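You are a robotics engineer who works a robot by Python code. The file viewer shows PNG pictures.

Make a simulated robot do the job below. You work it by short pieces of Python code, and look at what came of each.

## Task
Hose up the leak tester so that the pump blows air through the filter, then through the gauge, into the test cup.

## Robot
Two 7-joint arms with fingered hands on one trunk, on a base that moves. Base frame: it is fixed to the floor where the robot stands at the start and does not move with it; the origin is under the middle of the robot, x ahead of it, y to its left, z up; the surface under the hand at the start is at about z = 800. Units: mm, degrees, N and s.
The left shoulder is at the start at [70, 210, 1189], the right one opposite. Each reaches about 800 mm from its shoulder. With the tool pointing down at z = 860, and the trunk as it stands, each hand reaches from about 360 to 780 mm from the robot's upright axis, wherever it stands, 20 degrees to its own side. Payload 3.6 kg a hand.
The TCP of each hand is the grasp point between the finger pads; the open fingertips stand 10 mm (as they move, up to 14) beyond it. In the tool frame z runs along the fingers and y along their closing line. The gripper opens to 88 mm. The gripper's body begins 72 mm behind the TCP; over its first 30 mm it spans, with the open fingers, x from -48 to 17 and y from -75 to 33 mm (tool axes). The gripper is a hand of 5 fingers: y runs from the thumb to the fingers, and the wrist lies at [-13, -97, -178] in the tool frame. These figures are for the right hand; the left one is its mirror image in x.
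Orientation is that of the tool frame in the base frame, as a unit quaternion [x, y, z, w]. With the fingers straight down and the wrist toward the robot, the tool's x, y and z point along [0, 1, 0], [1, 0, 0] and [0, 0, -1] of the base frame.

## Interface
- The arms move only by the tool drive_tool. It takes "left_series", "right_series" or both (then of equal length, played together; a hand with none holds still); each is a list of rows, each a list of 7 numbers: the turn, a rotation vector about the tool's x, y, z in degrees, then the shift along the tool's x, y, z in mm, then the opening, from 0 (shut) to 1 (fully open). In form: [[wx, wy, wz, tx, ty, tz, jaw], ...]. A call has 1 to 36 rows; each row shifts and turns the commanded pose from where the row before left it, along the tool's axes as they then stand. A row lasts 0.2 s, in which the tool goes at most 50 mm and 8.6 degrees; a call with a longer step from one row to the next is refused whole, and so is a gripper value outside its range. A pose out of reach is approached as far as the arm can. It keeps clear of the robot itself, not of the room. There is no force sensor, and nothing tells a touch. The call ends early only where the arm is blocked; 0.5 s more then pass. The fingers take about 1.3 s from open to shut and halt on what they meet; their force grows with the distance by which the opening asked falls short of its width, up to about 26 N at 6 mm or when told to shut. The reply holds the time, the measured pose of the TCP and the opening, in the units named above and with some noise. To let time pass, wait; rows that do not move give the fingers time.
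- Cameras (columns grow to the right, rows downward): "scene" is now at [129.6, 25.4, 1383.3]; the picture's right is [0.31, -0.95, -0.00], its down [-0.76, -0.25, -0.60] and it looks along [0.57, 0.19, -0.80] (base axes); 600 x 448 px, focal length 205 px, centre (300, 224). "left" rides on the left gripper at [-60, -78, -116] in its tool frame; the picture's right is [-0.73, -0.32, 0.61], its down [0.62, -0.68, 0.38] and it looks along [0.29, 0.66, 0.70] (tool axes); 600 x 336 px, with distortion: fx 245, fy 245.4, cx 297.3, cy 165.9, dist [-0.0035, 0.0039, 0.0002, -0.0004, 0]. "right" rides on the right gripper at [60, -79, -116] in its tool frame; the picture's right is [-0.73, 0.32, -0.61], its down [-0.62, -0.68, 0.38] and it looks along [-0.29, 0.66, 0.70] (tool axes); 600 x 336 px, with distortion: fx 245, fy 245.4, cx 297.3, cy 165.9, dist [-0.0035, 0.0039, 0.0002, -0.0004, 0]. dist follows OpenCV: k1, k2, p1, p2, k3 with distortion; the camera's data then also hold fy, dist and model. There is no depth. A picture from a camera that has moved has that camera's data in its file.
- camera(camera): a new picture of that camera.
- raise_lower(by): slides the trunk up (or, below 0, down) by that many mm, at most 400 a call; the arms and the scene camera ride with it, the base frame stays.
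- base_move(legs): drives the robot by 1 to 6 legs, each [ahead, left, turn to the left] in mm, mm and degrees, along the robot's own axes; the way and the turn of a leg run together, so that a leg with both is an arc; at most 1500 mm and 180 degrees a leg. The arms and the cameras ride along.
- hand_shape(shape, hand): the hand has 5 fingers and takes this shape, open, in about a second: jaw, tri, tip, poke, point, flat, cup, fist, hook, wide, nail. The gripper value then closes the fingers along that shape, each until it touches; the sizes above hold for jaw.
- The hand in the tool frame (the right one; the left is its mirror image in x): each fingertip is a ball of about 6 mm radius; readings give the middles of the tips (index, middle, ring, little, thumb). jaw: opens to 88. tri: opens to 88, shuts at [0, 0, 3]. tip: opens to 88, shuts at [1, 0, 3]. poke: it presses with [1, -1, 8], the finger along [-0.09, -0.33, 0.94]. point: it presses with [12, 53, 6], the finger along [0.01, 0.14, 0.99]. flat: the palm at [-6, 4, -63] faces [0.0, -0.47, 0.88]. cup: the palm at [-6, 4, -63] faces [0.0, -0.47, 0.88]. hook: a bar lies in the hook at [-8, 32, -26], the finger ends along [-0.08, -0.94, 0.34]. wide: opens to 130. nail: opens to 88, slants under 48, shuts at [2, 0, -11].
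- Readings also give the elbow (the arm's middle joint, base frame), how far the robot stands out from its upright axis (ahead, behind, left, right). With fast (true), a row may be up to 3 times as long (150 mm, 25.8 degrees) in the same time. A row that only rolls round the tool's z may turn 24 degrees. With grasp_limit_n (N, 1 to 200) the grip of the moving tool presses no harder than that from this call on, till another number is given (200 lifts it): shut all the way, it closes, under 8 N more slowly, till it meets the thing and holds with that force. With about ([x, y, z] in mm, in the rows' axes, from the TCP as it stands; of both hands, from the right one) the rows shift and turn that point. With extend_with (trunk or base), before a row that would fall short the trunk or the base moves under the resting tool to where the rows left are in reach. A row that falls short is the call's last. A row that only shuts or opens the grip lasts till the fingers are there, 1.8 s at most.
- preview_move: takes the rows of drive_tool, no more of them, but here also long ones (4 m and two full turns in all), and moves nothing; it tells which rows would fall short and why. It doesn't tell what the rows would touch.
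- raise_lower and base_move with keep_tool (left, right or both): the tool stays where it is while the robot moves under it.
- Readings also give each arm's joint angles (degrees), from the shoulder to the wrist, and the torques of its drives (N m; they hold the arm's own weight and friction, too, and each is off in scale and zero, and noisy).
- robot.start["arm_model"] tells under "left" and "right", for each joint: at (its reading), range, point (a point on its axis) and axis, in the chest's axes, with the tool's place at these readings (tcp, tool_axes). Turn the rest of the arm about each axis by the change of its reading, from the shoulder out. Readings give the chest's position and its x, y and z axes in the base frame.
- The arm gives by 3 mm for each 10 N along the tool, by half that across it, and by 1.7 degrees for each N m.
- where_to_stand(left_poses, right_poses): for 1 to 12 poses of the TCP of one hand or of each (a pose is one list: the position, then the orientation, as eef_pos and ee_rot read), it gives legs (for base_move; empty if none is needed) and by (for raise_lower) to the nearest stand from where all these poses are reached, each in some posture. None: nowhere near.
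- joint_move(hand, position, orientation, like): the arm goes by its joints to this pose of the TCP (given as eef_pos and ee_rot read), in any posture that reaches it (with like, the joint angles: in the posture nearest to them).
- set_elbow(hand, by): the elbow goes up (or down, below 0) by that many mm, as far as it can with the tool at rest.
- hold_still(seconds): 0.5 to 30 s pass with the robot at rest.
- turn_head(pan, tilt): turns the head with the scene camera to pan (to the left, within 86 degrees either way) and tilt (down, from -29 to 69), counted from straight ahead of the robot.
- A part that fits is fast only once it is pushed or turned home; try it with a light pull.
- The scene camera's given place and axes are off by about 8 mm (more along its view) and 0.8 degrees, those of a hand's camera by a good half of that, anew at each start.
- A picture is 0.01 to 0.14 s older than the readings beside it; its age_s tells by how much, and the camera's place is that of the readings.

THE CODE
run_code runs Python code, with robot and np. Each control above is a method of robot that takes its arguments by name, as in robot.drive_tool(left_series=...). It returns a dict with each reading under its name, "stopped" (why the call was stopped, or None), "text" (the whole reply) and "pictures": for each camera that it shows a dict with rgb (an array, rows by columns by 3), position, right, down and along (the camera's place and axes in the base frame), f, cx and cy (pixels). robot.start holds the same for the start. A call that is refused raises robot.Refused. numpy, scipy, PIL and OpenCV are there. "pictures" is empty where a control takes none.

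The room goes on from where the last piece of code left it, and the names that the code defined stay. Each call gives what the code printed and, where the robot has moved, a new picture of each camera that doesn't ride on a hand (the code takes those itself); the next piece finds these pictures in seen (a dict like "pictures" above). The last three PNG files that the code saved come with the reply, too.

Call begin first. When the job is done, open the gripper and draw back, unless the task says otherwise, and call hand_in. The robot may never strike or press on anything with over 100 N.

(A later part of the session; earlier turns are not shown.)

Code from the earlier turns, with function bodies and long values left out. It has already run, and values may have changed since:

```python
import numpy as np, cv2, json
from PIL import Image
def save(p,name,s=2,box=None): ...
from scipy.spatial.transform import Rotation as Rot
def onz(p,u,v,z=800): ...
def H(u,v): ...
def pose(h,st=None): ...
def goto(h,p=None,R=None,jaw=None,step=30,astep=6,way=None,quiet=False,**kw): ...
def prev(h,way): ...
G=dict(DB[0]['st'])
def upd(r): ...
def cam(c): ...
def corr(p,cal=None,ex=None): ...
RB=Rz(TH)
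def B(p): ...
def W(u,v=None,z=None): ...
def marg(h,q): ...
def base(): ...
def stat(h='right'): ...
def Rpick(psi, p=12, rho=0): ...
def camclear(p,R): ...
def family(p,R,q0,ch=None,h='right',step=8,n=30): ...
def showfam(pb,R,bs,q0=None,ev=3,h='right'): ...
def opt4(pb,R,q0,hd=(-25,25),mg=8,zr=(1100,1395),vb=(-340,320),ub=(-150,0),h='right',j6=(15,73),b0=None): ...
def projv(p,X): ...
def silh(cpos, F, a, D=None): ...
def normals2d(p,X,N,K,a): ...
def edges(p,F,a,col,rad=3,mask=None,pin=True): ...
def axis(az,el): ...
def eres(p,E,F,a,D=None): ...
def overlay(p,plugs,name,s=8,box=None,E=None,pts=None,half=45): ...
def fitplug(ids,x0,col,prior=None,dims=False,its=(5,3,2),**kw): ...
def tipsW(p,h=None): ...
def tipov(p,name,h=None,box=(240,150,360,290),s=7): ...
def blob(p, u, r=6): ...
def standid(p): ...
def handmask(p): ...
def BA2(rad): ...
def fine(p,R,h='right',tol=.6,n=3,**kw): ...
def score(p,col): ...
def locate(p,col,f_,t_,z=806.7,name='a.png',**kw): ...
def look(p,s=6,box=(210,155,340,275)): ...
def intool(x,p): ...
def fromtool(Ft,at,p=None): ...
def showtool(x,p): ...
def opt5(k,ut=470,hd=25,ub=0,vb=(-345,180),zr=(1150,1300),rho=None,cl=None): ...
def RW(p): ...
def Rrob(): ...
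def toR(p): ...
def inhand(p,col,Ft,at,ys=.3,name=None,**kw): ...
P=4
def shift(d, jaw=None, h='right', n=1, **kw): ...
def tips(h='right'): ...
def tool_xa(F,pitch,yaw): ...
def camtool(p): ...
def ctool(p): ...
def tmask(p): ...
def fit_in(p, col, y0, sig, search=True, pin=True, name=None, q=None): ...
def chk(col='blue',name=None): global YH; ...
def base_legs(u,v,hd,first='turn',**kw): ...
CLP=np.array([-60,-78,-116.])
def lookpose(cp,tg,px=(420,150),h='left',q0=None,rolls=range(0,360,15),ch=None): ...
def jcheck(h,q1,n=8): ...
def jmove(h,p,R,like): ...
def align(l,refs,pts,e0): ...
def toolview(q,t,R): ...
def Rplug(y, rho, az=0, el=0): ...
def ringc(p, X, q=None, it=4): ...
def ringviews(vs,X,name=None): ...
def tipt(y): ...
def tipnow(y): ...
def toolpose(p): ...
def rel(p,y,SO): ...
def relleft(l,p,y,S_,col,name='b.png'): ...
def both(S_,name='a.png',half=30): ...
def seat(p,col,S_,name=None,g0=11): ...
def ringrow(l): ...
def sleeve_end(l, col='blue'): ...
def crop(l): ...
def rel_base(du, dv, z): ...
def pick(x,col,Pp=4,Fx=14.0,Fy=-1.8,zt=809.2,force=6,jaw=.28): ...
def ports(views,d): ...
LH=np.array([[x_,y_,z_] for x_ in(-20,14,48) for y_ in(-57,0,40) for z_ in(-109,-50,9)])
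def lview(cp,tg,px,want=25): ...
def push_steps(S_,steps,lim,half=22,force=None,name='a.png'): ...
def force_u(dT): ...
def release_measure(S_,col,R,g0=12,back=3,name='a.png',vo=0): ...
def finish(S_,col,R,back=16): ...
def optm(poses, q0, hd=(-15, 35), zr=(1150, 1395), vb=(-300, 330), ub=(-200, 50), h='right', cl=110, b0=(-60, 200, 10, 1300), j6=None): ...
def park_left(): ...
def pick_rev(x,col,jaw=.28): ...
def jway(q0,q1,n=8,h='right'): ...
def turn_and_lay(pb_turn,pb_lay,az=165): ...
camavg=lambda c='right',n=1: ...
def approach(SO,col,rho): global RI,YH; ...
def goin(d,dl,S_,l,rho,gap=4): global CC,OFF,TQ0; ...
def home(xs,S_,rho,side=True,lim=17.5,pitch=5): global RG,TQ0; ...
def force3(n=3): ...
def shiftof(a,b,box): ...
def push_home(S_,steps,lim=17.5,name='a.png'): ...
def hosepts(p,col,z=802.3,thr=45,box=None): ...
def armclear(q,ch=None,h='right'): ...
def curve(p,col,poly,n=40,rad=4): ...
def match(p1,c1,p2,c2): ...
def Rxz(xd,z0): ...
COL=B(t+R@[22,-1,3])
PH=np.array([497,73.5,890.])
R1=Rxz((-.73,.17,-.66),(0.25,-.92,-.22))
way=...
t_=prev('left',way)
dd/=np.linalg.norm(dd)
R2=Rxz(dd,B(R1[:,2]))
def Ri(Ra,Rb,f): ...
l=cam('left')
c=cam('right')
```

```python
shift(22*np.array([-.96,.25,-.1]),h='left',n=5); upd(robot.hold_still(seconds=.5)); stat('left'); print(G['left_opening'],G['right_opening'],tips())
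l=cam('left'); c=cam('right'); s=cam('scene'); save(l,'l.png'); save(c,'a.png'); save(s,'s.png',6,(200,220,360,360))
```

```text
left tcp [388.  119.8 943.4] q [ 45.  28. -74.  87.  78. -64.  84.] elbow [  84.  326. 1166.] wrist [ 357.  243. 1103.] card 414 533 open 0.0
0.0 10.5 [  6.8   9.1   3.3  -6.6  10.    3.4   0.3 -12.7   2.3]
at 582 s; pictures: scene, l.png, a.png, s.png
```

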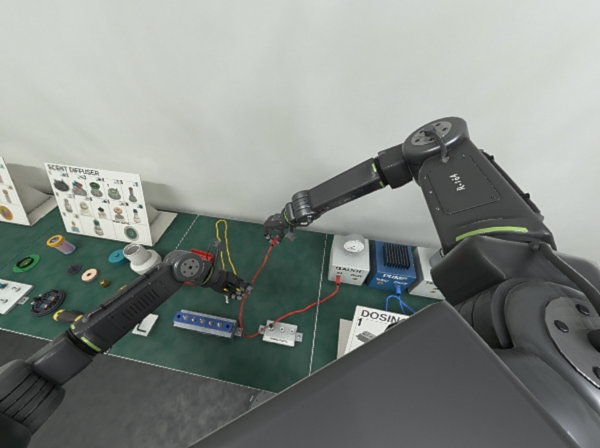

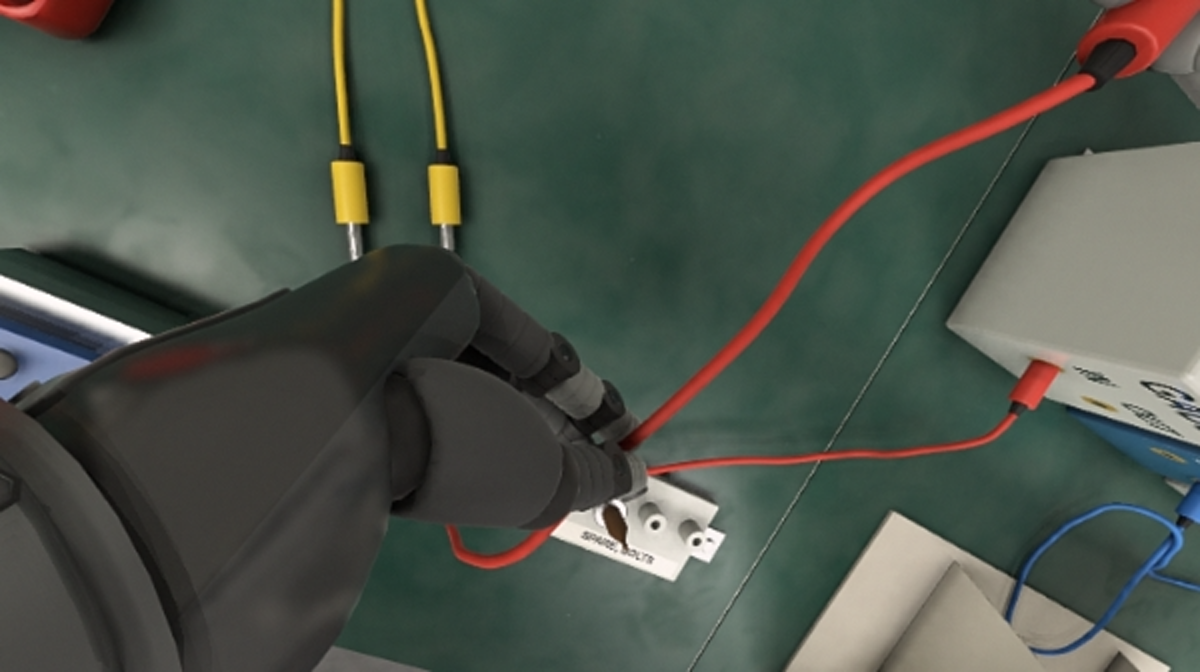

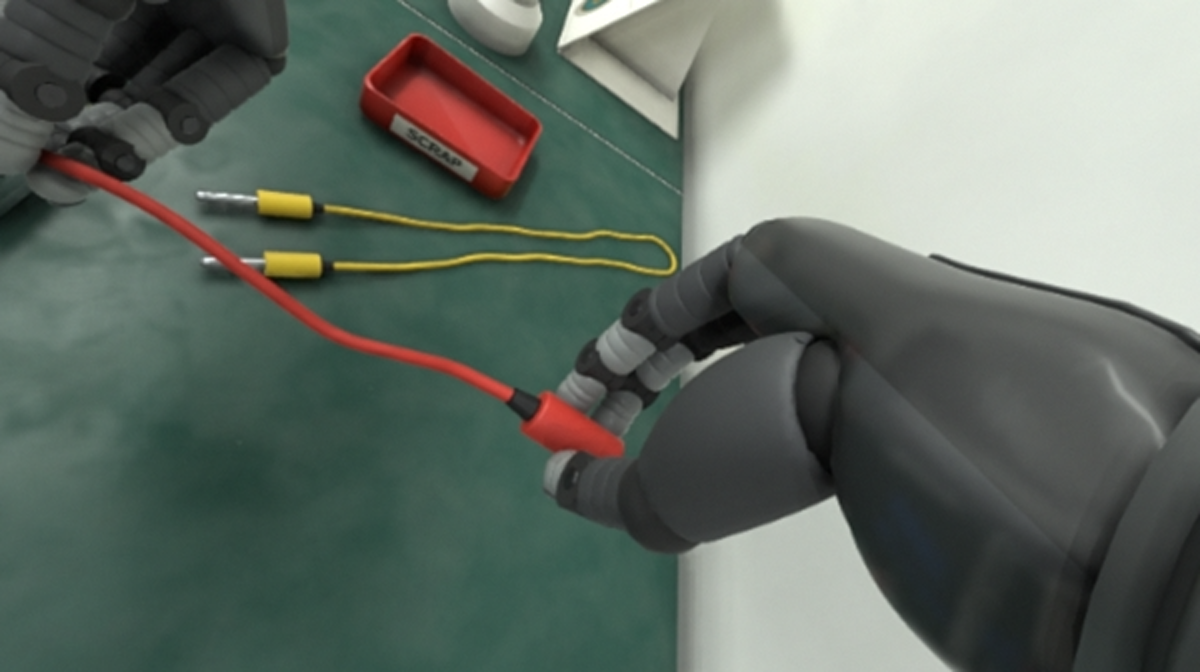

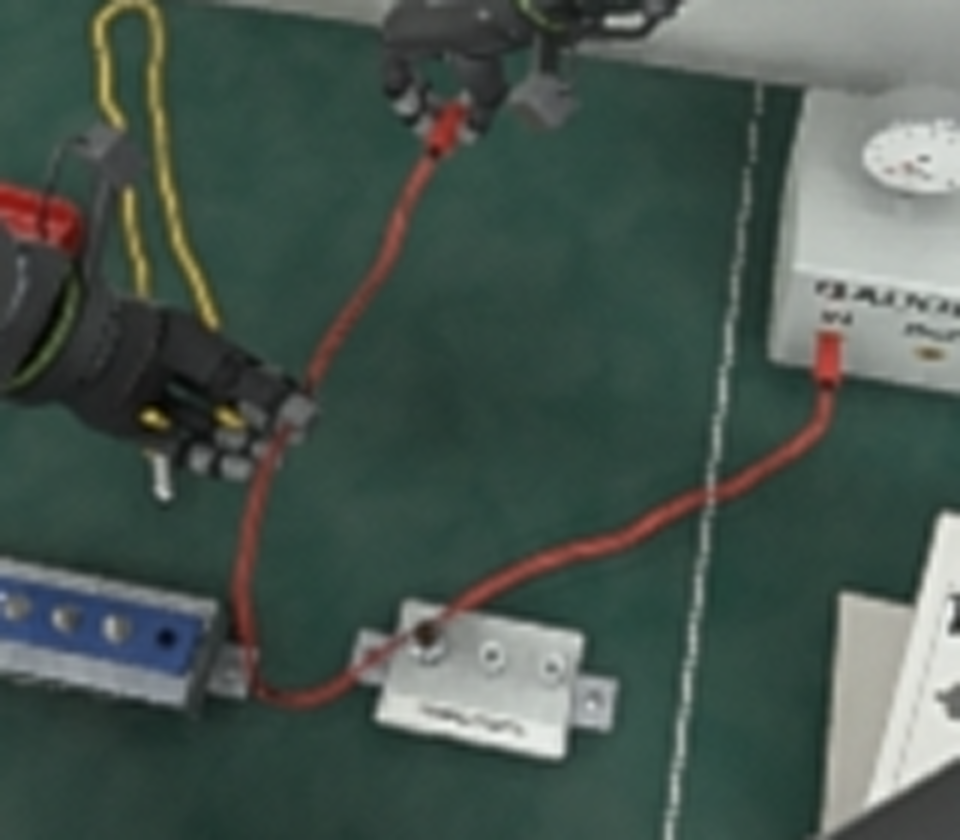

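```python
shift(5*np.array([-.96,.25,-.1]),h='left',n=2); shift([0,0,0],jaw=.35,h='left',n=2,grasp_limit_n=6)
p_,R_=pose('left'); goto('left',way=[(p_-50*R_[:,2]+W(0,0,-8),R_),(p_-110*R_[:,2]+W(0,0,30),R_)],step=15,quiet=True)
goto('right',way=[(W(580,70,930),Rpick(165,P)),(W(598,64,870),Rpick(168,P)),(W(600,62,816),Rpick(170,P))],step=12,astep=4); upd(robot.hold_still(seconds=.5)); stat(); print(tips())
park_left()
c=cam('right'); save(c,'a.png'); l=cam('left'); save(l,'l.png')
```

```text
right at [570.3 194.8 814.9] err [-0.8  0.7 -1.1] ang 0.5 open 10.4 q [70.7, 20.5, -147.1, 52.5, -131.2, -16.7, -121.9]
right tcp [599.7  62.7 815. ] q [  71.   20. -147.   52. -131.  -17. -122.] elbow [ 498. -159. 1238.] wrist [604. -38. 994.] card 209 214 open 10.4
[  6.8   9.1   3.3  -6.6  10.    3.4   0.3 -12.7   2.3]
left tcp [ 287.4  318.1 1157. ] q [ 70.  81. -82. 118. 120. -34.  -5.] elbow [-128.  395. 1332.] wrist [ 160.  414. 1282.] card 650 541 open 29.5
at 597 s; pictures: scene, a.png, l.png
```

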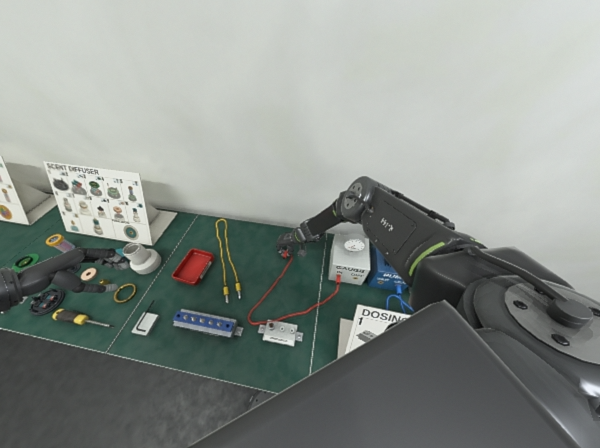

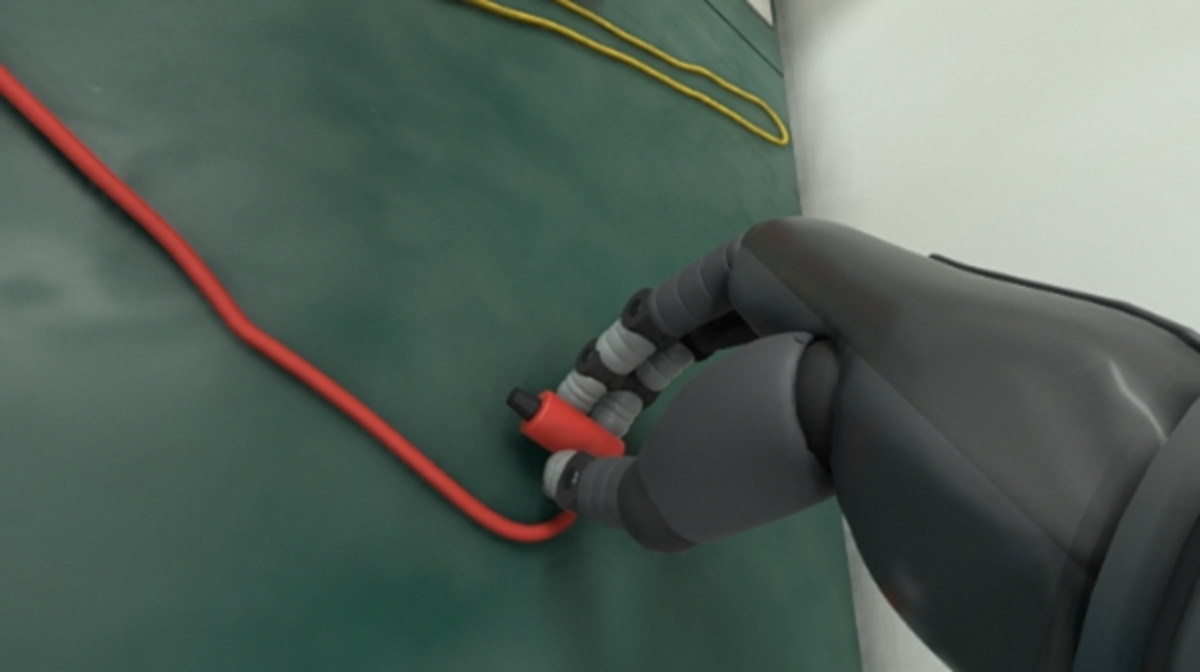

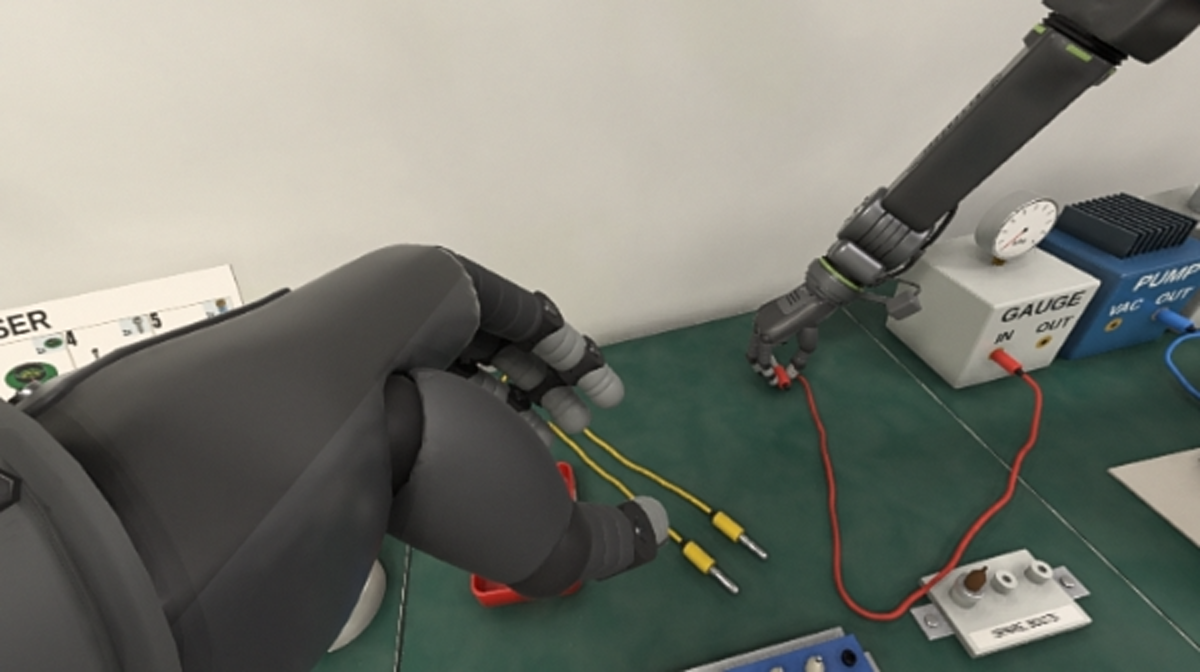

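```python
shift([0,0,810-pose('right')[0][2]],n=2); shift([0,0,0],jaw=.32,n=2); upd(robot.hold_still(seconds=1)); c1=cam('right')
shift([0,0,45],n=4); upd(robot.hold_still(seconds=1.5))
c=cam('right'); save(c,'a.png'); Image.fromarray(np.hstack([look(c1),look(c)])).save('b.png')
```

```text
at 603 s; pictures: scene, a.png, b.png
```

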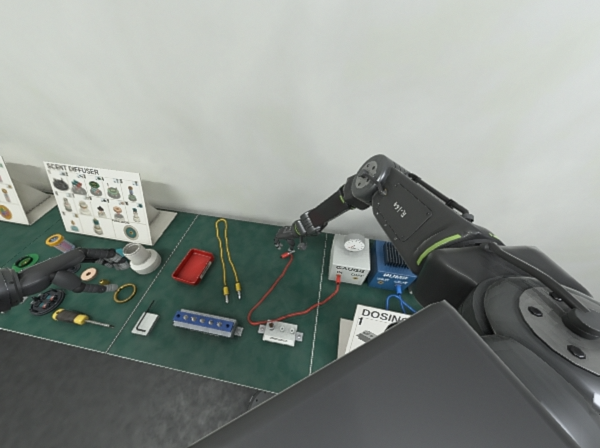

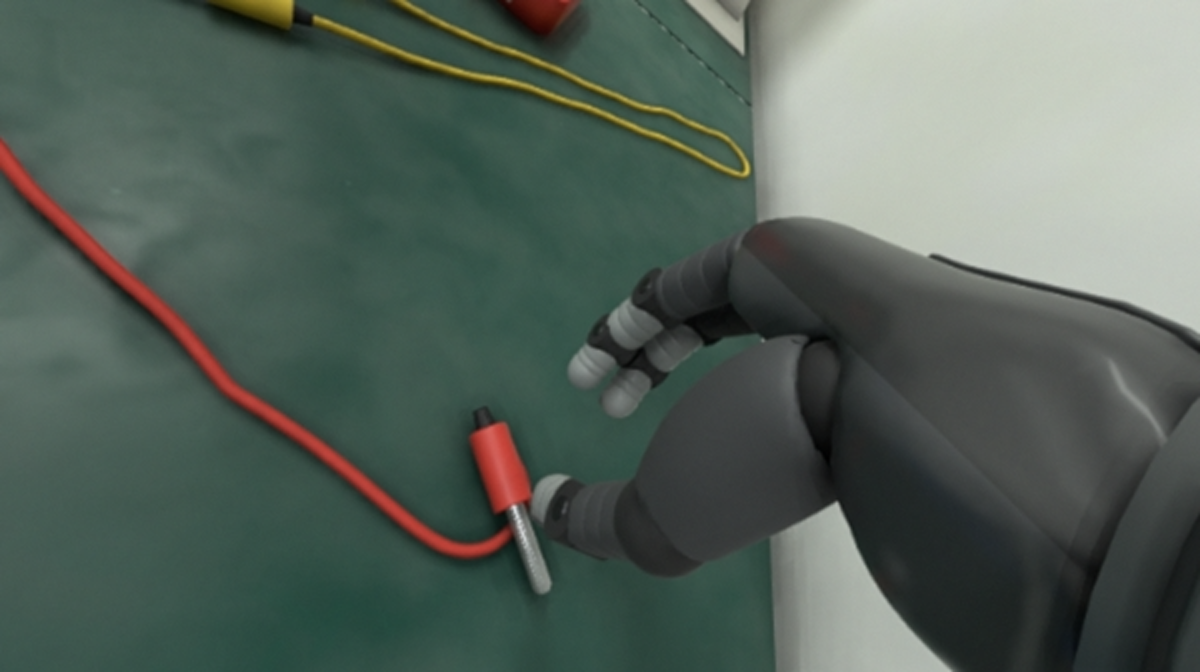

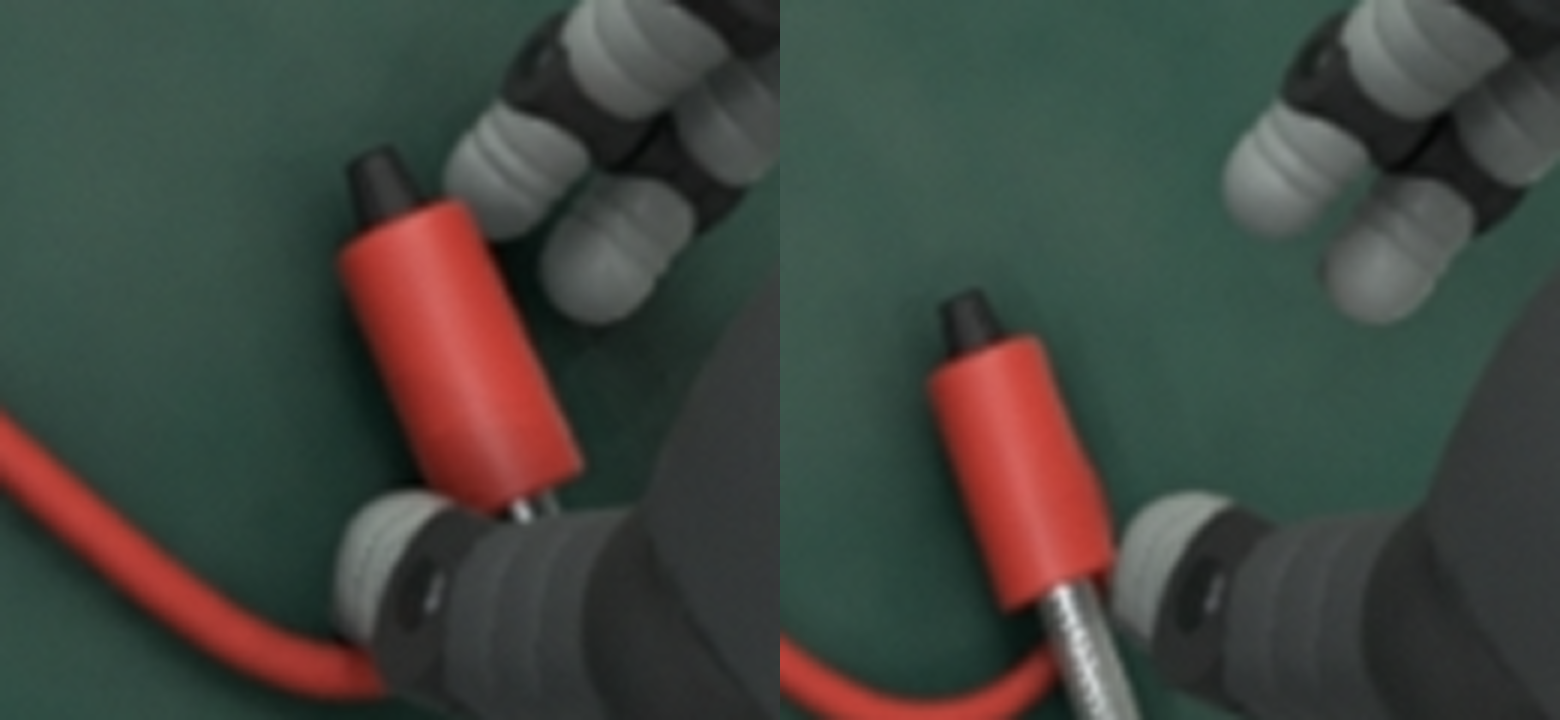

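```python
x=locate(c,'red',H(514,505),H(542,590),name='b.png'); print(x)
T=x[:3]-13.75*B(axis(x[3],0))
print(prev('right',[(W(T[0],T[1],850),Rpick(x[3]+180,P)),(W(T[0],T[1],809),Rpick(x[3]+180,P))])[:40])
pick_rev(x,'red')
```

```text
fit [603.8  51.3 806.7 -49.9  -0. ] n [61] med res 0.11
[603.8  51.3 806.7 -49.9  -0. ]
every row is in reach
right fingertips a
right tcp [594.7  61.1 816.7] q [  49.   34.  -94.   70. -161.   30. -103.] elbow [ 475. -241. 1176.] wrist [537. -20. 995.] card 153 160 open 25.6
fit [603.4  51.9 806.7 -50.6   0. ] n [25] med res 0.11
centre in tool [-1.  -0.3 11.1]
down [596.3  62.1 809.7]
8.7 [  6.9   7.9   2.7  -7.    6.8   3.8   0.1 -16.5   3.4]
8.2 [  6.6   7.1   2.4  -6.3   5.9   3.8  -0.4 -16.4   2.3]
at 611 s; pictures: scene, b.png, a.png
```

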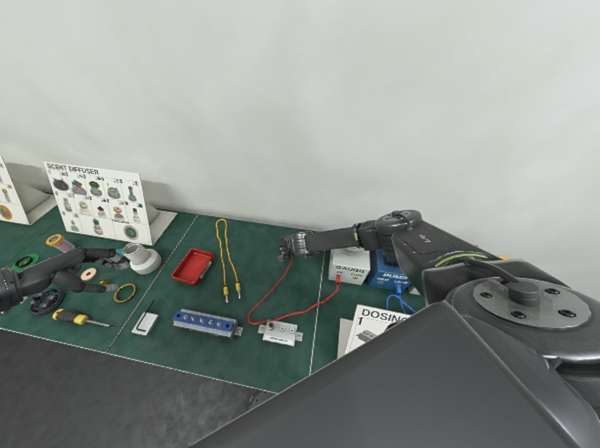

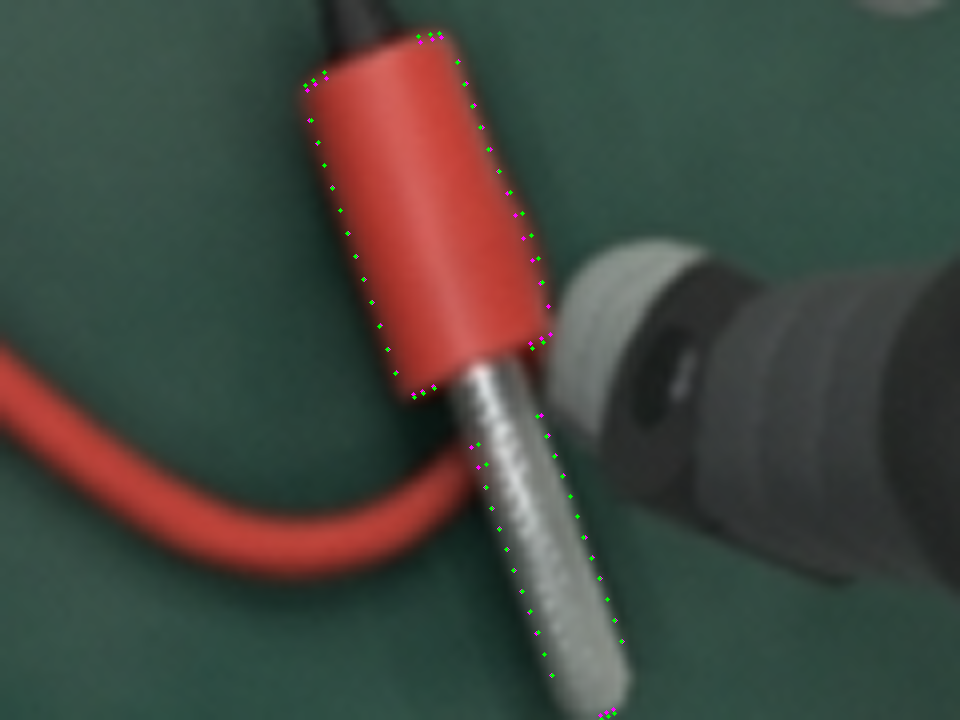

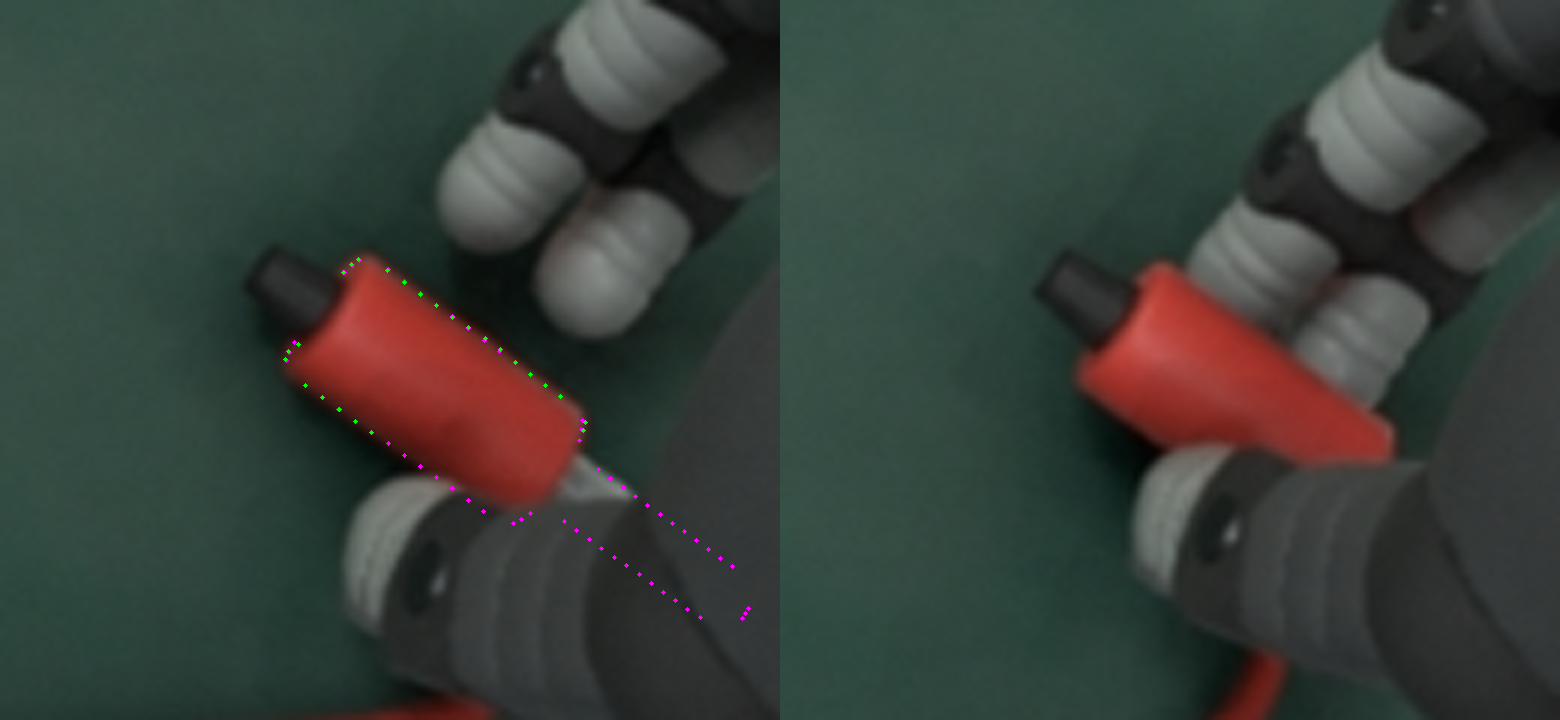

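```python
shift([0,0,22],n=3); qs=np.array(G['right_joint angles']); print(qs)
ims=[]
for az in (95,55):
    f=family(W(595,55,848),Rpick(az,P),[70,25,-128,74,-140,50,-60]); f.sort(key=lambda q:-marg('right',q)); q=f[0]
    way=jway(np.array(G['right_joint angles']),q,4); t=prev('right',way); print(az,q.round(),t[:30],[B(w[0]).round() for w in way])
    if 'every row' not in t or min(w[0][2] for w in way)<825: break
    goto('right',way=way,step=15,astep=4,quiet=True); upd(robot.hold_still(seconds=1)); stat()
    c=cam('right'); ims.append(cv2.resize(c['rgb'],None,fx=2,fy=2,interpolation=cv2.INTER_CUBIC))
Image.fromarray(np.vstack(ims)).save('a.png'); l=cam('left'); save(l,'l.png',5,(330,120,540,330))
```

```text
[  51.5   36.8  -95.    75.9 -159.8   33.7 -103.3]
95 [  73.   22. -133.   77. -149.   52.  -47.] every row is in reach
right fi [array([576.,  71., 839.]), array([569.,  72., 836.]), array([575.,  66., 839.]), array([595.,  55., 848.])]
right tcp [595.5  56.2 848.3] q [  50.   31.  -94.   77. -164.   61.  -71.] elbow [ 475. -226. 1180.] wrist [ 499.   20. 1024.] card 147 163 open 8.3
55 [  72.   10. -133.   62. -119.   66.  -31.] every row is in reach
right fi [array([571.,  62., 832.]), array([564.,  63., 826.]), array([572.,  59., 831.]), array([595.,  55., 848.])]
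right tcp [594.7  53.5 847.4] q [  60.   17. -108.   62. -140.   78.  -40.] elbow [ 471. -143. 1201.] wrist [ 500.   89. 1025.] card 174 176 open 8.3
at 620 s; pictures: scene, a.png, l.png
```

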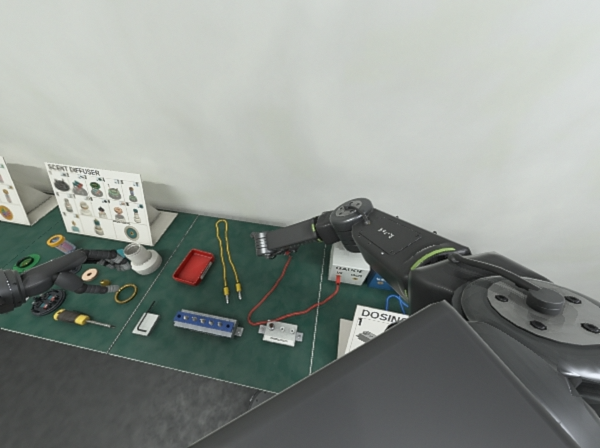

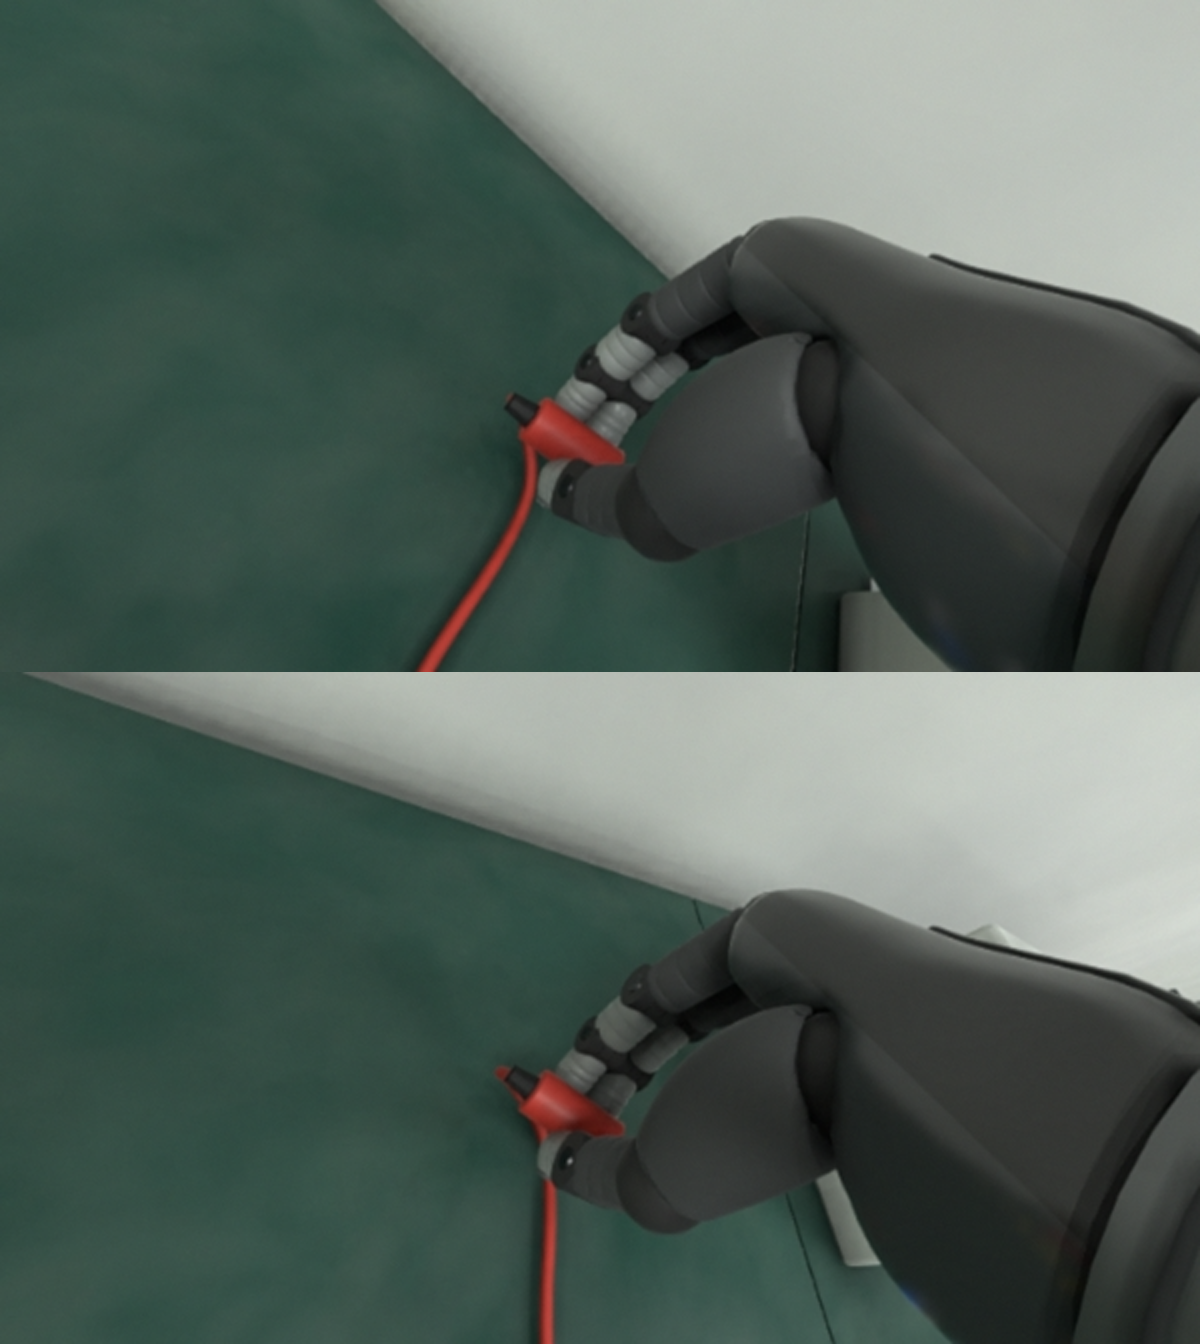

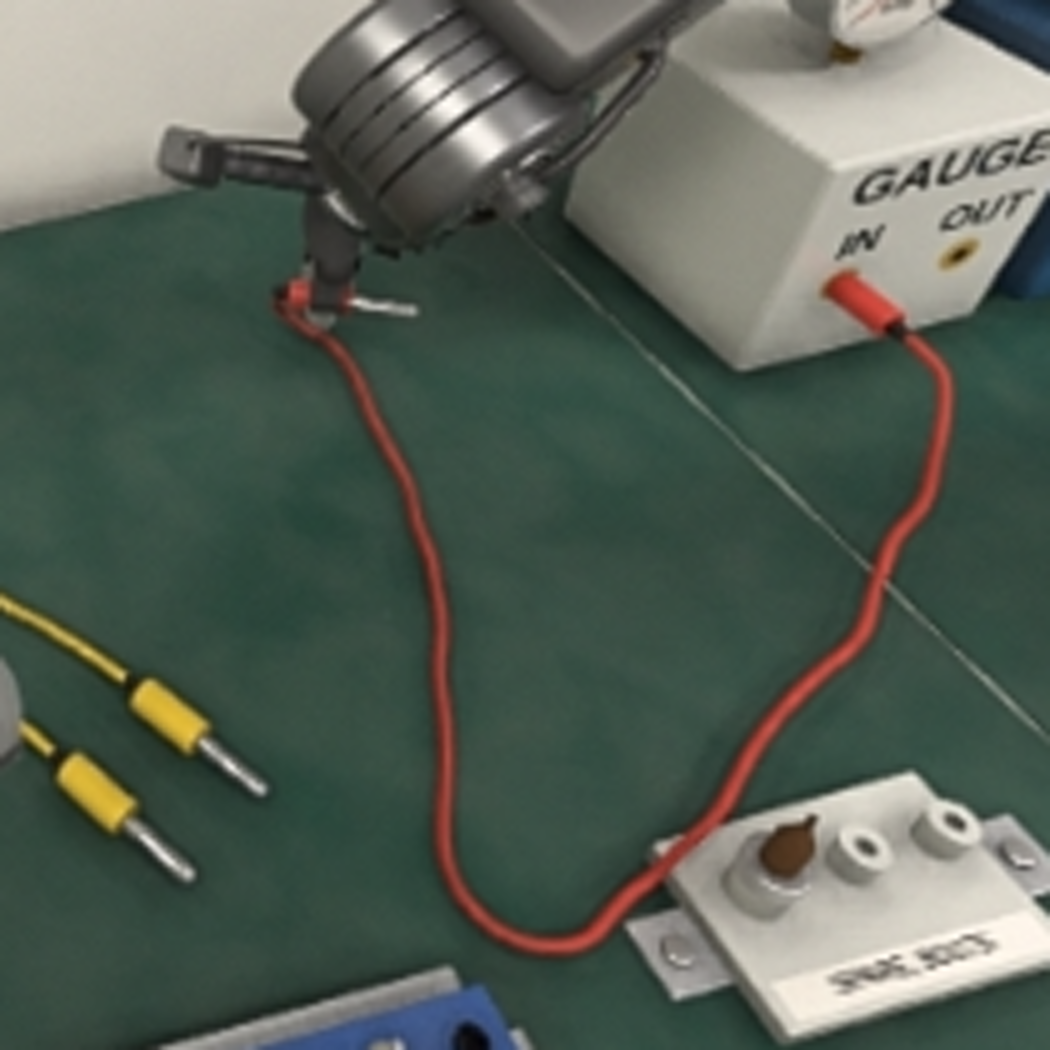

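```python
way=[(W(572,55,835),Rpick(68,P)),(W(570,55,816),Rpick(70,P))]; t=prev('right',way); print(t[:30]); assert 'every row' in t
goto('right',way=way,step=10,astep=4,quiet=True); upd(robot.hold_still(seconds=.5)); stat(); c0=cam('right')
shift([0,0,810.5-pose('right')[0][2]],n=2); shift([0,0,0],jaw=.4,n=2); upd(robot.hold_still(seconds=.5)); c1=cam('right')
shift([0,0,45],n=4); upd(robot.hold_still(seconds=2))
c=cam('right'); save(c,'a.png'); Image.fromarray(np.hstack([look(c0),look(c1)])).save('b.png')
```

```text
every row is in reach
right fi
right tcp [569.7  56.3 816. ] q [  62.   17. -120.   66. -142.   67.  -39.] elbow [ 472. -141. 1203.] wrist [470.  64. 994.] card 166 178 open 8.3
at 629 s; pictures: scene, a.png, b.png
```

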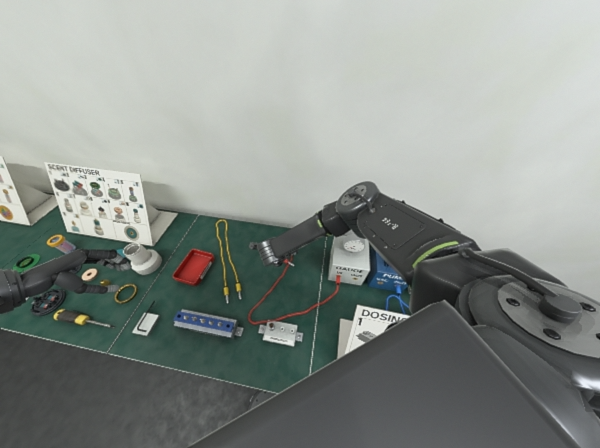

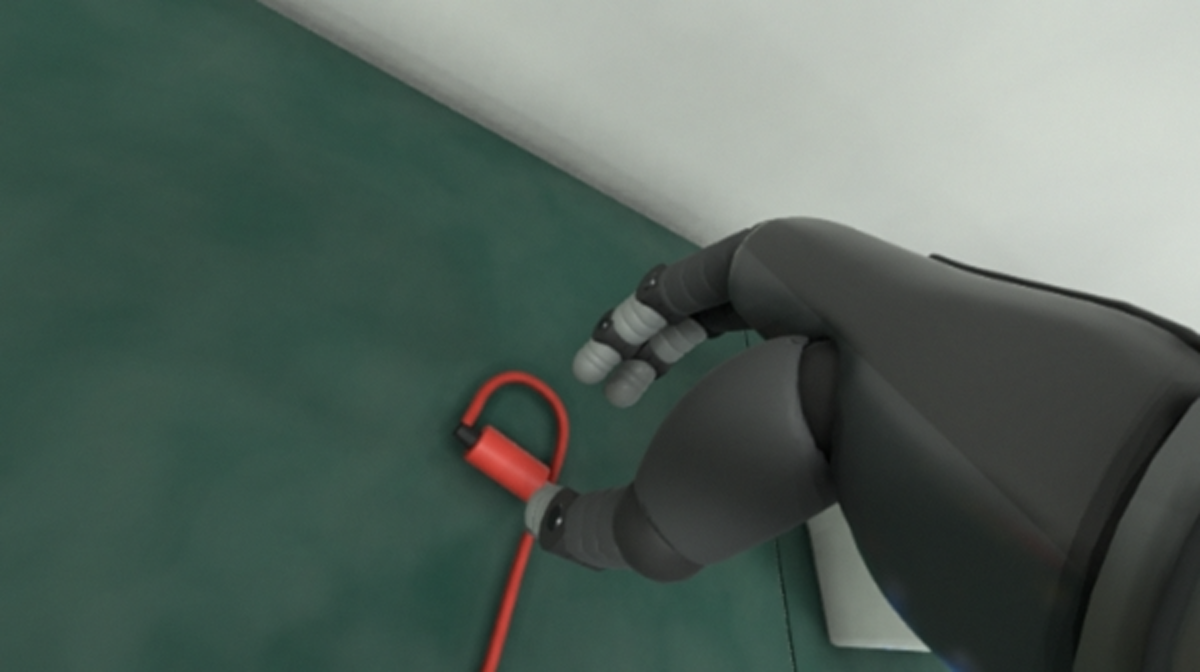

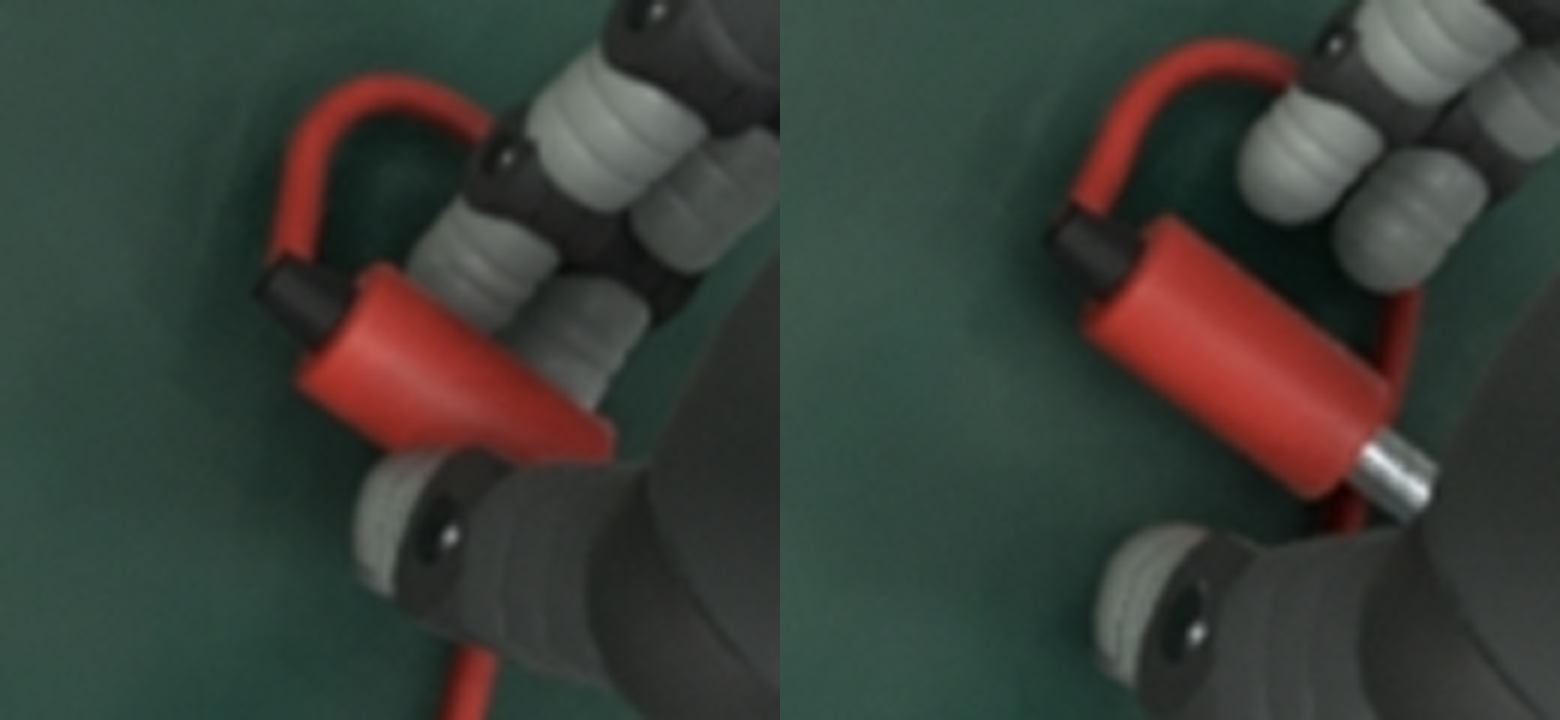

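```python
qq=corr(c); F=B(onz(qq,*H(541,486),806.7)); Cc=B(onz(qq,*H(476,441),806.7)); az=np.degrees(np.arctan2(*(F-Cc)[1::-1])); print(F,az)
x,E=fitplug([c['id']],[*F,az,0],'red',prior=lambda y:[(y[2]-806.7)/.1,y[4]/.2],mask=tmask(c),its=(4,3,2),pin=False)
overlay(qq,[(W(x[:3]),axis(*x[3:5]))],'b.png',E=E[0])
for az,rho in [(-10,20),(-30,20),(-50,20),(-60,25)]:
    print(az,rho,end=' '); optm([(np.array([520,50,812.]),Rpick(az,P,rho))],[np.array([56,28,-129,70,-111,60,20.])],b0=(30,120,35,1380))
    print('   with fwd',end=' '); optm([(np.array([520,50,812.]),Rpick(az,P,rho)),(np.array([520,50,809.]),Rpick(az+170,P))],[np.array([56,28,-129,70,-111,60,20.]),np.array([60,30,-120,70,-140,20,-110.])],b0=(30,50,35,1380))
for az,rho in [(10,20),(0,25),(-10,25),(-20,30)]:
    f=family(W(520,50,812),Rpick(az,P,rho),[60,17,-120,66,-110,60,10]); f.sort(key=lambda q:-marg('right',q)); print(az,rho,[(q.round(),round(marg('right',q))) for q in f[:1]])
```

```text
[565.9  43.4 806.7] -111.60960644356581
fit [ 566.    44.7  806.7 -112.5    0. ] n [28] med res 0.19
-10 20 ok marg 30 base [ -12.  145.   35. 1395.] [array([  55.,   48., -117.,   73., -111.,   51.,    0.])]
   with fwd ok marg 28 base [  -9.   82.   35. 1395.] [array([  58.,   39., -119.,   69., -107.,   53.,    3.]), array([  51.,   51., -119.,   66., -136.,  -14., -144.])]
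-30 20 ok marg 30 base [   1.  158.   35. 1395.] [array([  55.,   49., -117.,   73., -104.,   51.,   15.])]
   with fwd ok marg 15 base [ -24.  -96.   35. 1239.] [array([  85.,   19., -132.,   66.,  -71.,   66.,   18.]), array([  72.,   47., -112.,   93., -149.,   30., -108.])]
-50 20 ok marg 30 base [  13.  145.   35. 1394.] [array([  56.,   47., -117.,   72.,  -95.,   51.,   29.])]
   with fwd ok marg 30 base [ -75.  229.   35. 1392.] [array([  53.,   46., -117.,   46.,  -75.,   51.,   -3.]), array([  19.,   61.,  -73.,   60., -130.,   -4., -142.])]
-60 25 ok marg 30 base [  17.  138.   24. 1395.] [array([  58.,   35., -117.,   66.,  -96.,   51.,   36.])]
   with fwd ok marg 30 base [-122.  321.   35. 1341.] [array([  55.,   57., -116.,   42.,  -64.,   51.,  -13.]), array([  46.,   68., -117.,   55., -113.,  -16., -130.])]
10 20 [(array([  66.,   15., -125.,   64., -102.,   61.,   -0.]), 20)]
0 25 [(array([  66.,   18., -123.,   66., -102.,   58.,    8.]), 23)]
-10 25 [(array([  65.,   17., -121.,   65., -100.,   59.,   15.]), 22)]
-20 30 [(array([  64.,   20., -119.,   68., -103.,   55.,   27.]), 26)]
at 629 s; pictures: b.png
```

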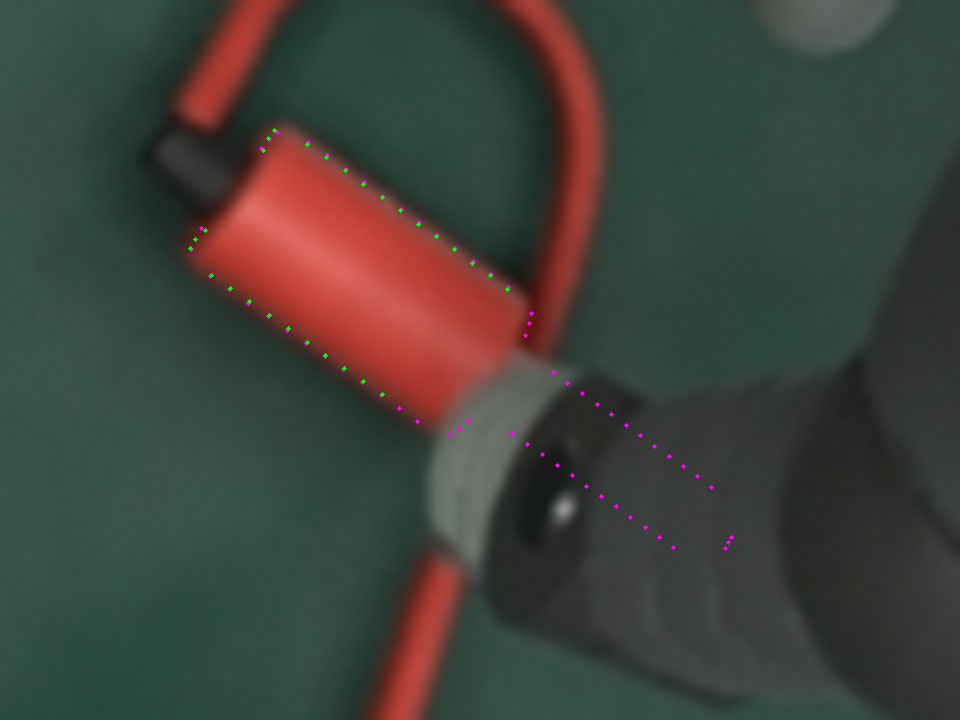

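```python
pick_rev(x,'red'); shift([0,0,14],n=2)
for az,rho in [(-30,28),(-40,30)]:
    f=family(W(560,50,815),Rpick(az,P,rho),[64,20,-119,68,-103,55,27]); f.sort(key=lambda q:-marg('right',q)); print(az,rho,[(q.round(),round(marg('right',q))) for q in f[:1]])
way=[(W(570,55,838),Rpick(40,P,12)),(W(565,52,838),Rpick(5,P,25)),(W(560,50,838),Rpick(-35,P,29))]; t=prev('right',way); print(t[:100])
```

```text
right tcp [571.6  58.1 814.9] q [  61.   16. -120.   64. -141.   68.  -39.] elbow [ 469. -137. 1202.] wrist [473.  70. 995.] card 167 176 open 26.2
fit [ 566.2   45.5  806.7 -113.4    0. ] n [23] med res 0.13
centre in tool [-0.7 -1.2  8.7]
down [571.7  56.2 811.3]
12.0 [  7.5  10.1   2.5  -6.4   9.2   3.3  -0.8 -13.5   2.5]
11.5 [  7.5  10.1   2.5  -6.4   9.2   3.3  -0.8 -13.5   2.5]
-30 28 [(array([  65.,   17., -121.,   56.,  -91.,   55.,   23.]), 26)]
-40 30 [(array([  65.,   18., -120.,   57.,  -91.,   54.,   34.]), 27)]
every row is in reach
right fingertips at the last pose, as now bent (base frame): [[539.0, 163.0, 8
at 637 s; pictures: scene, a.png
```

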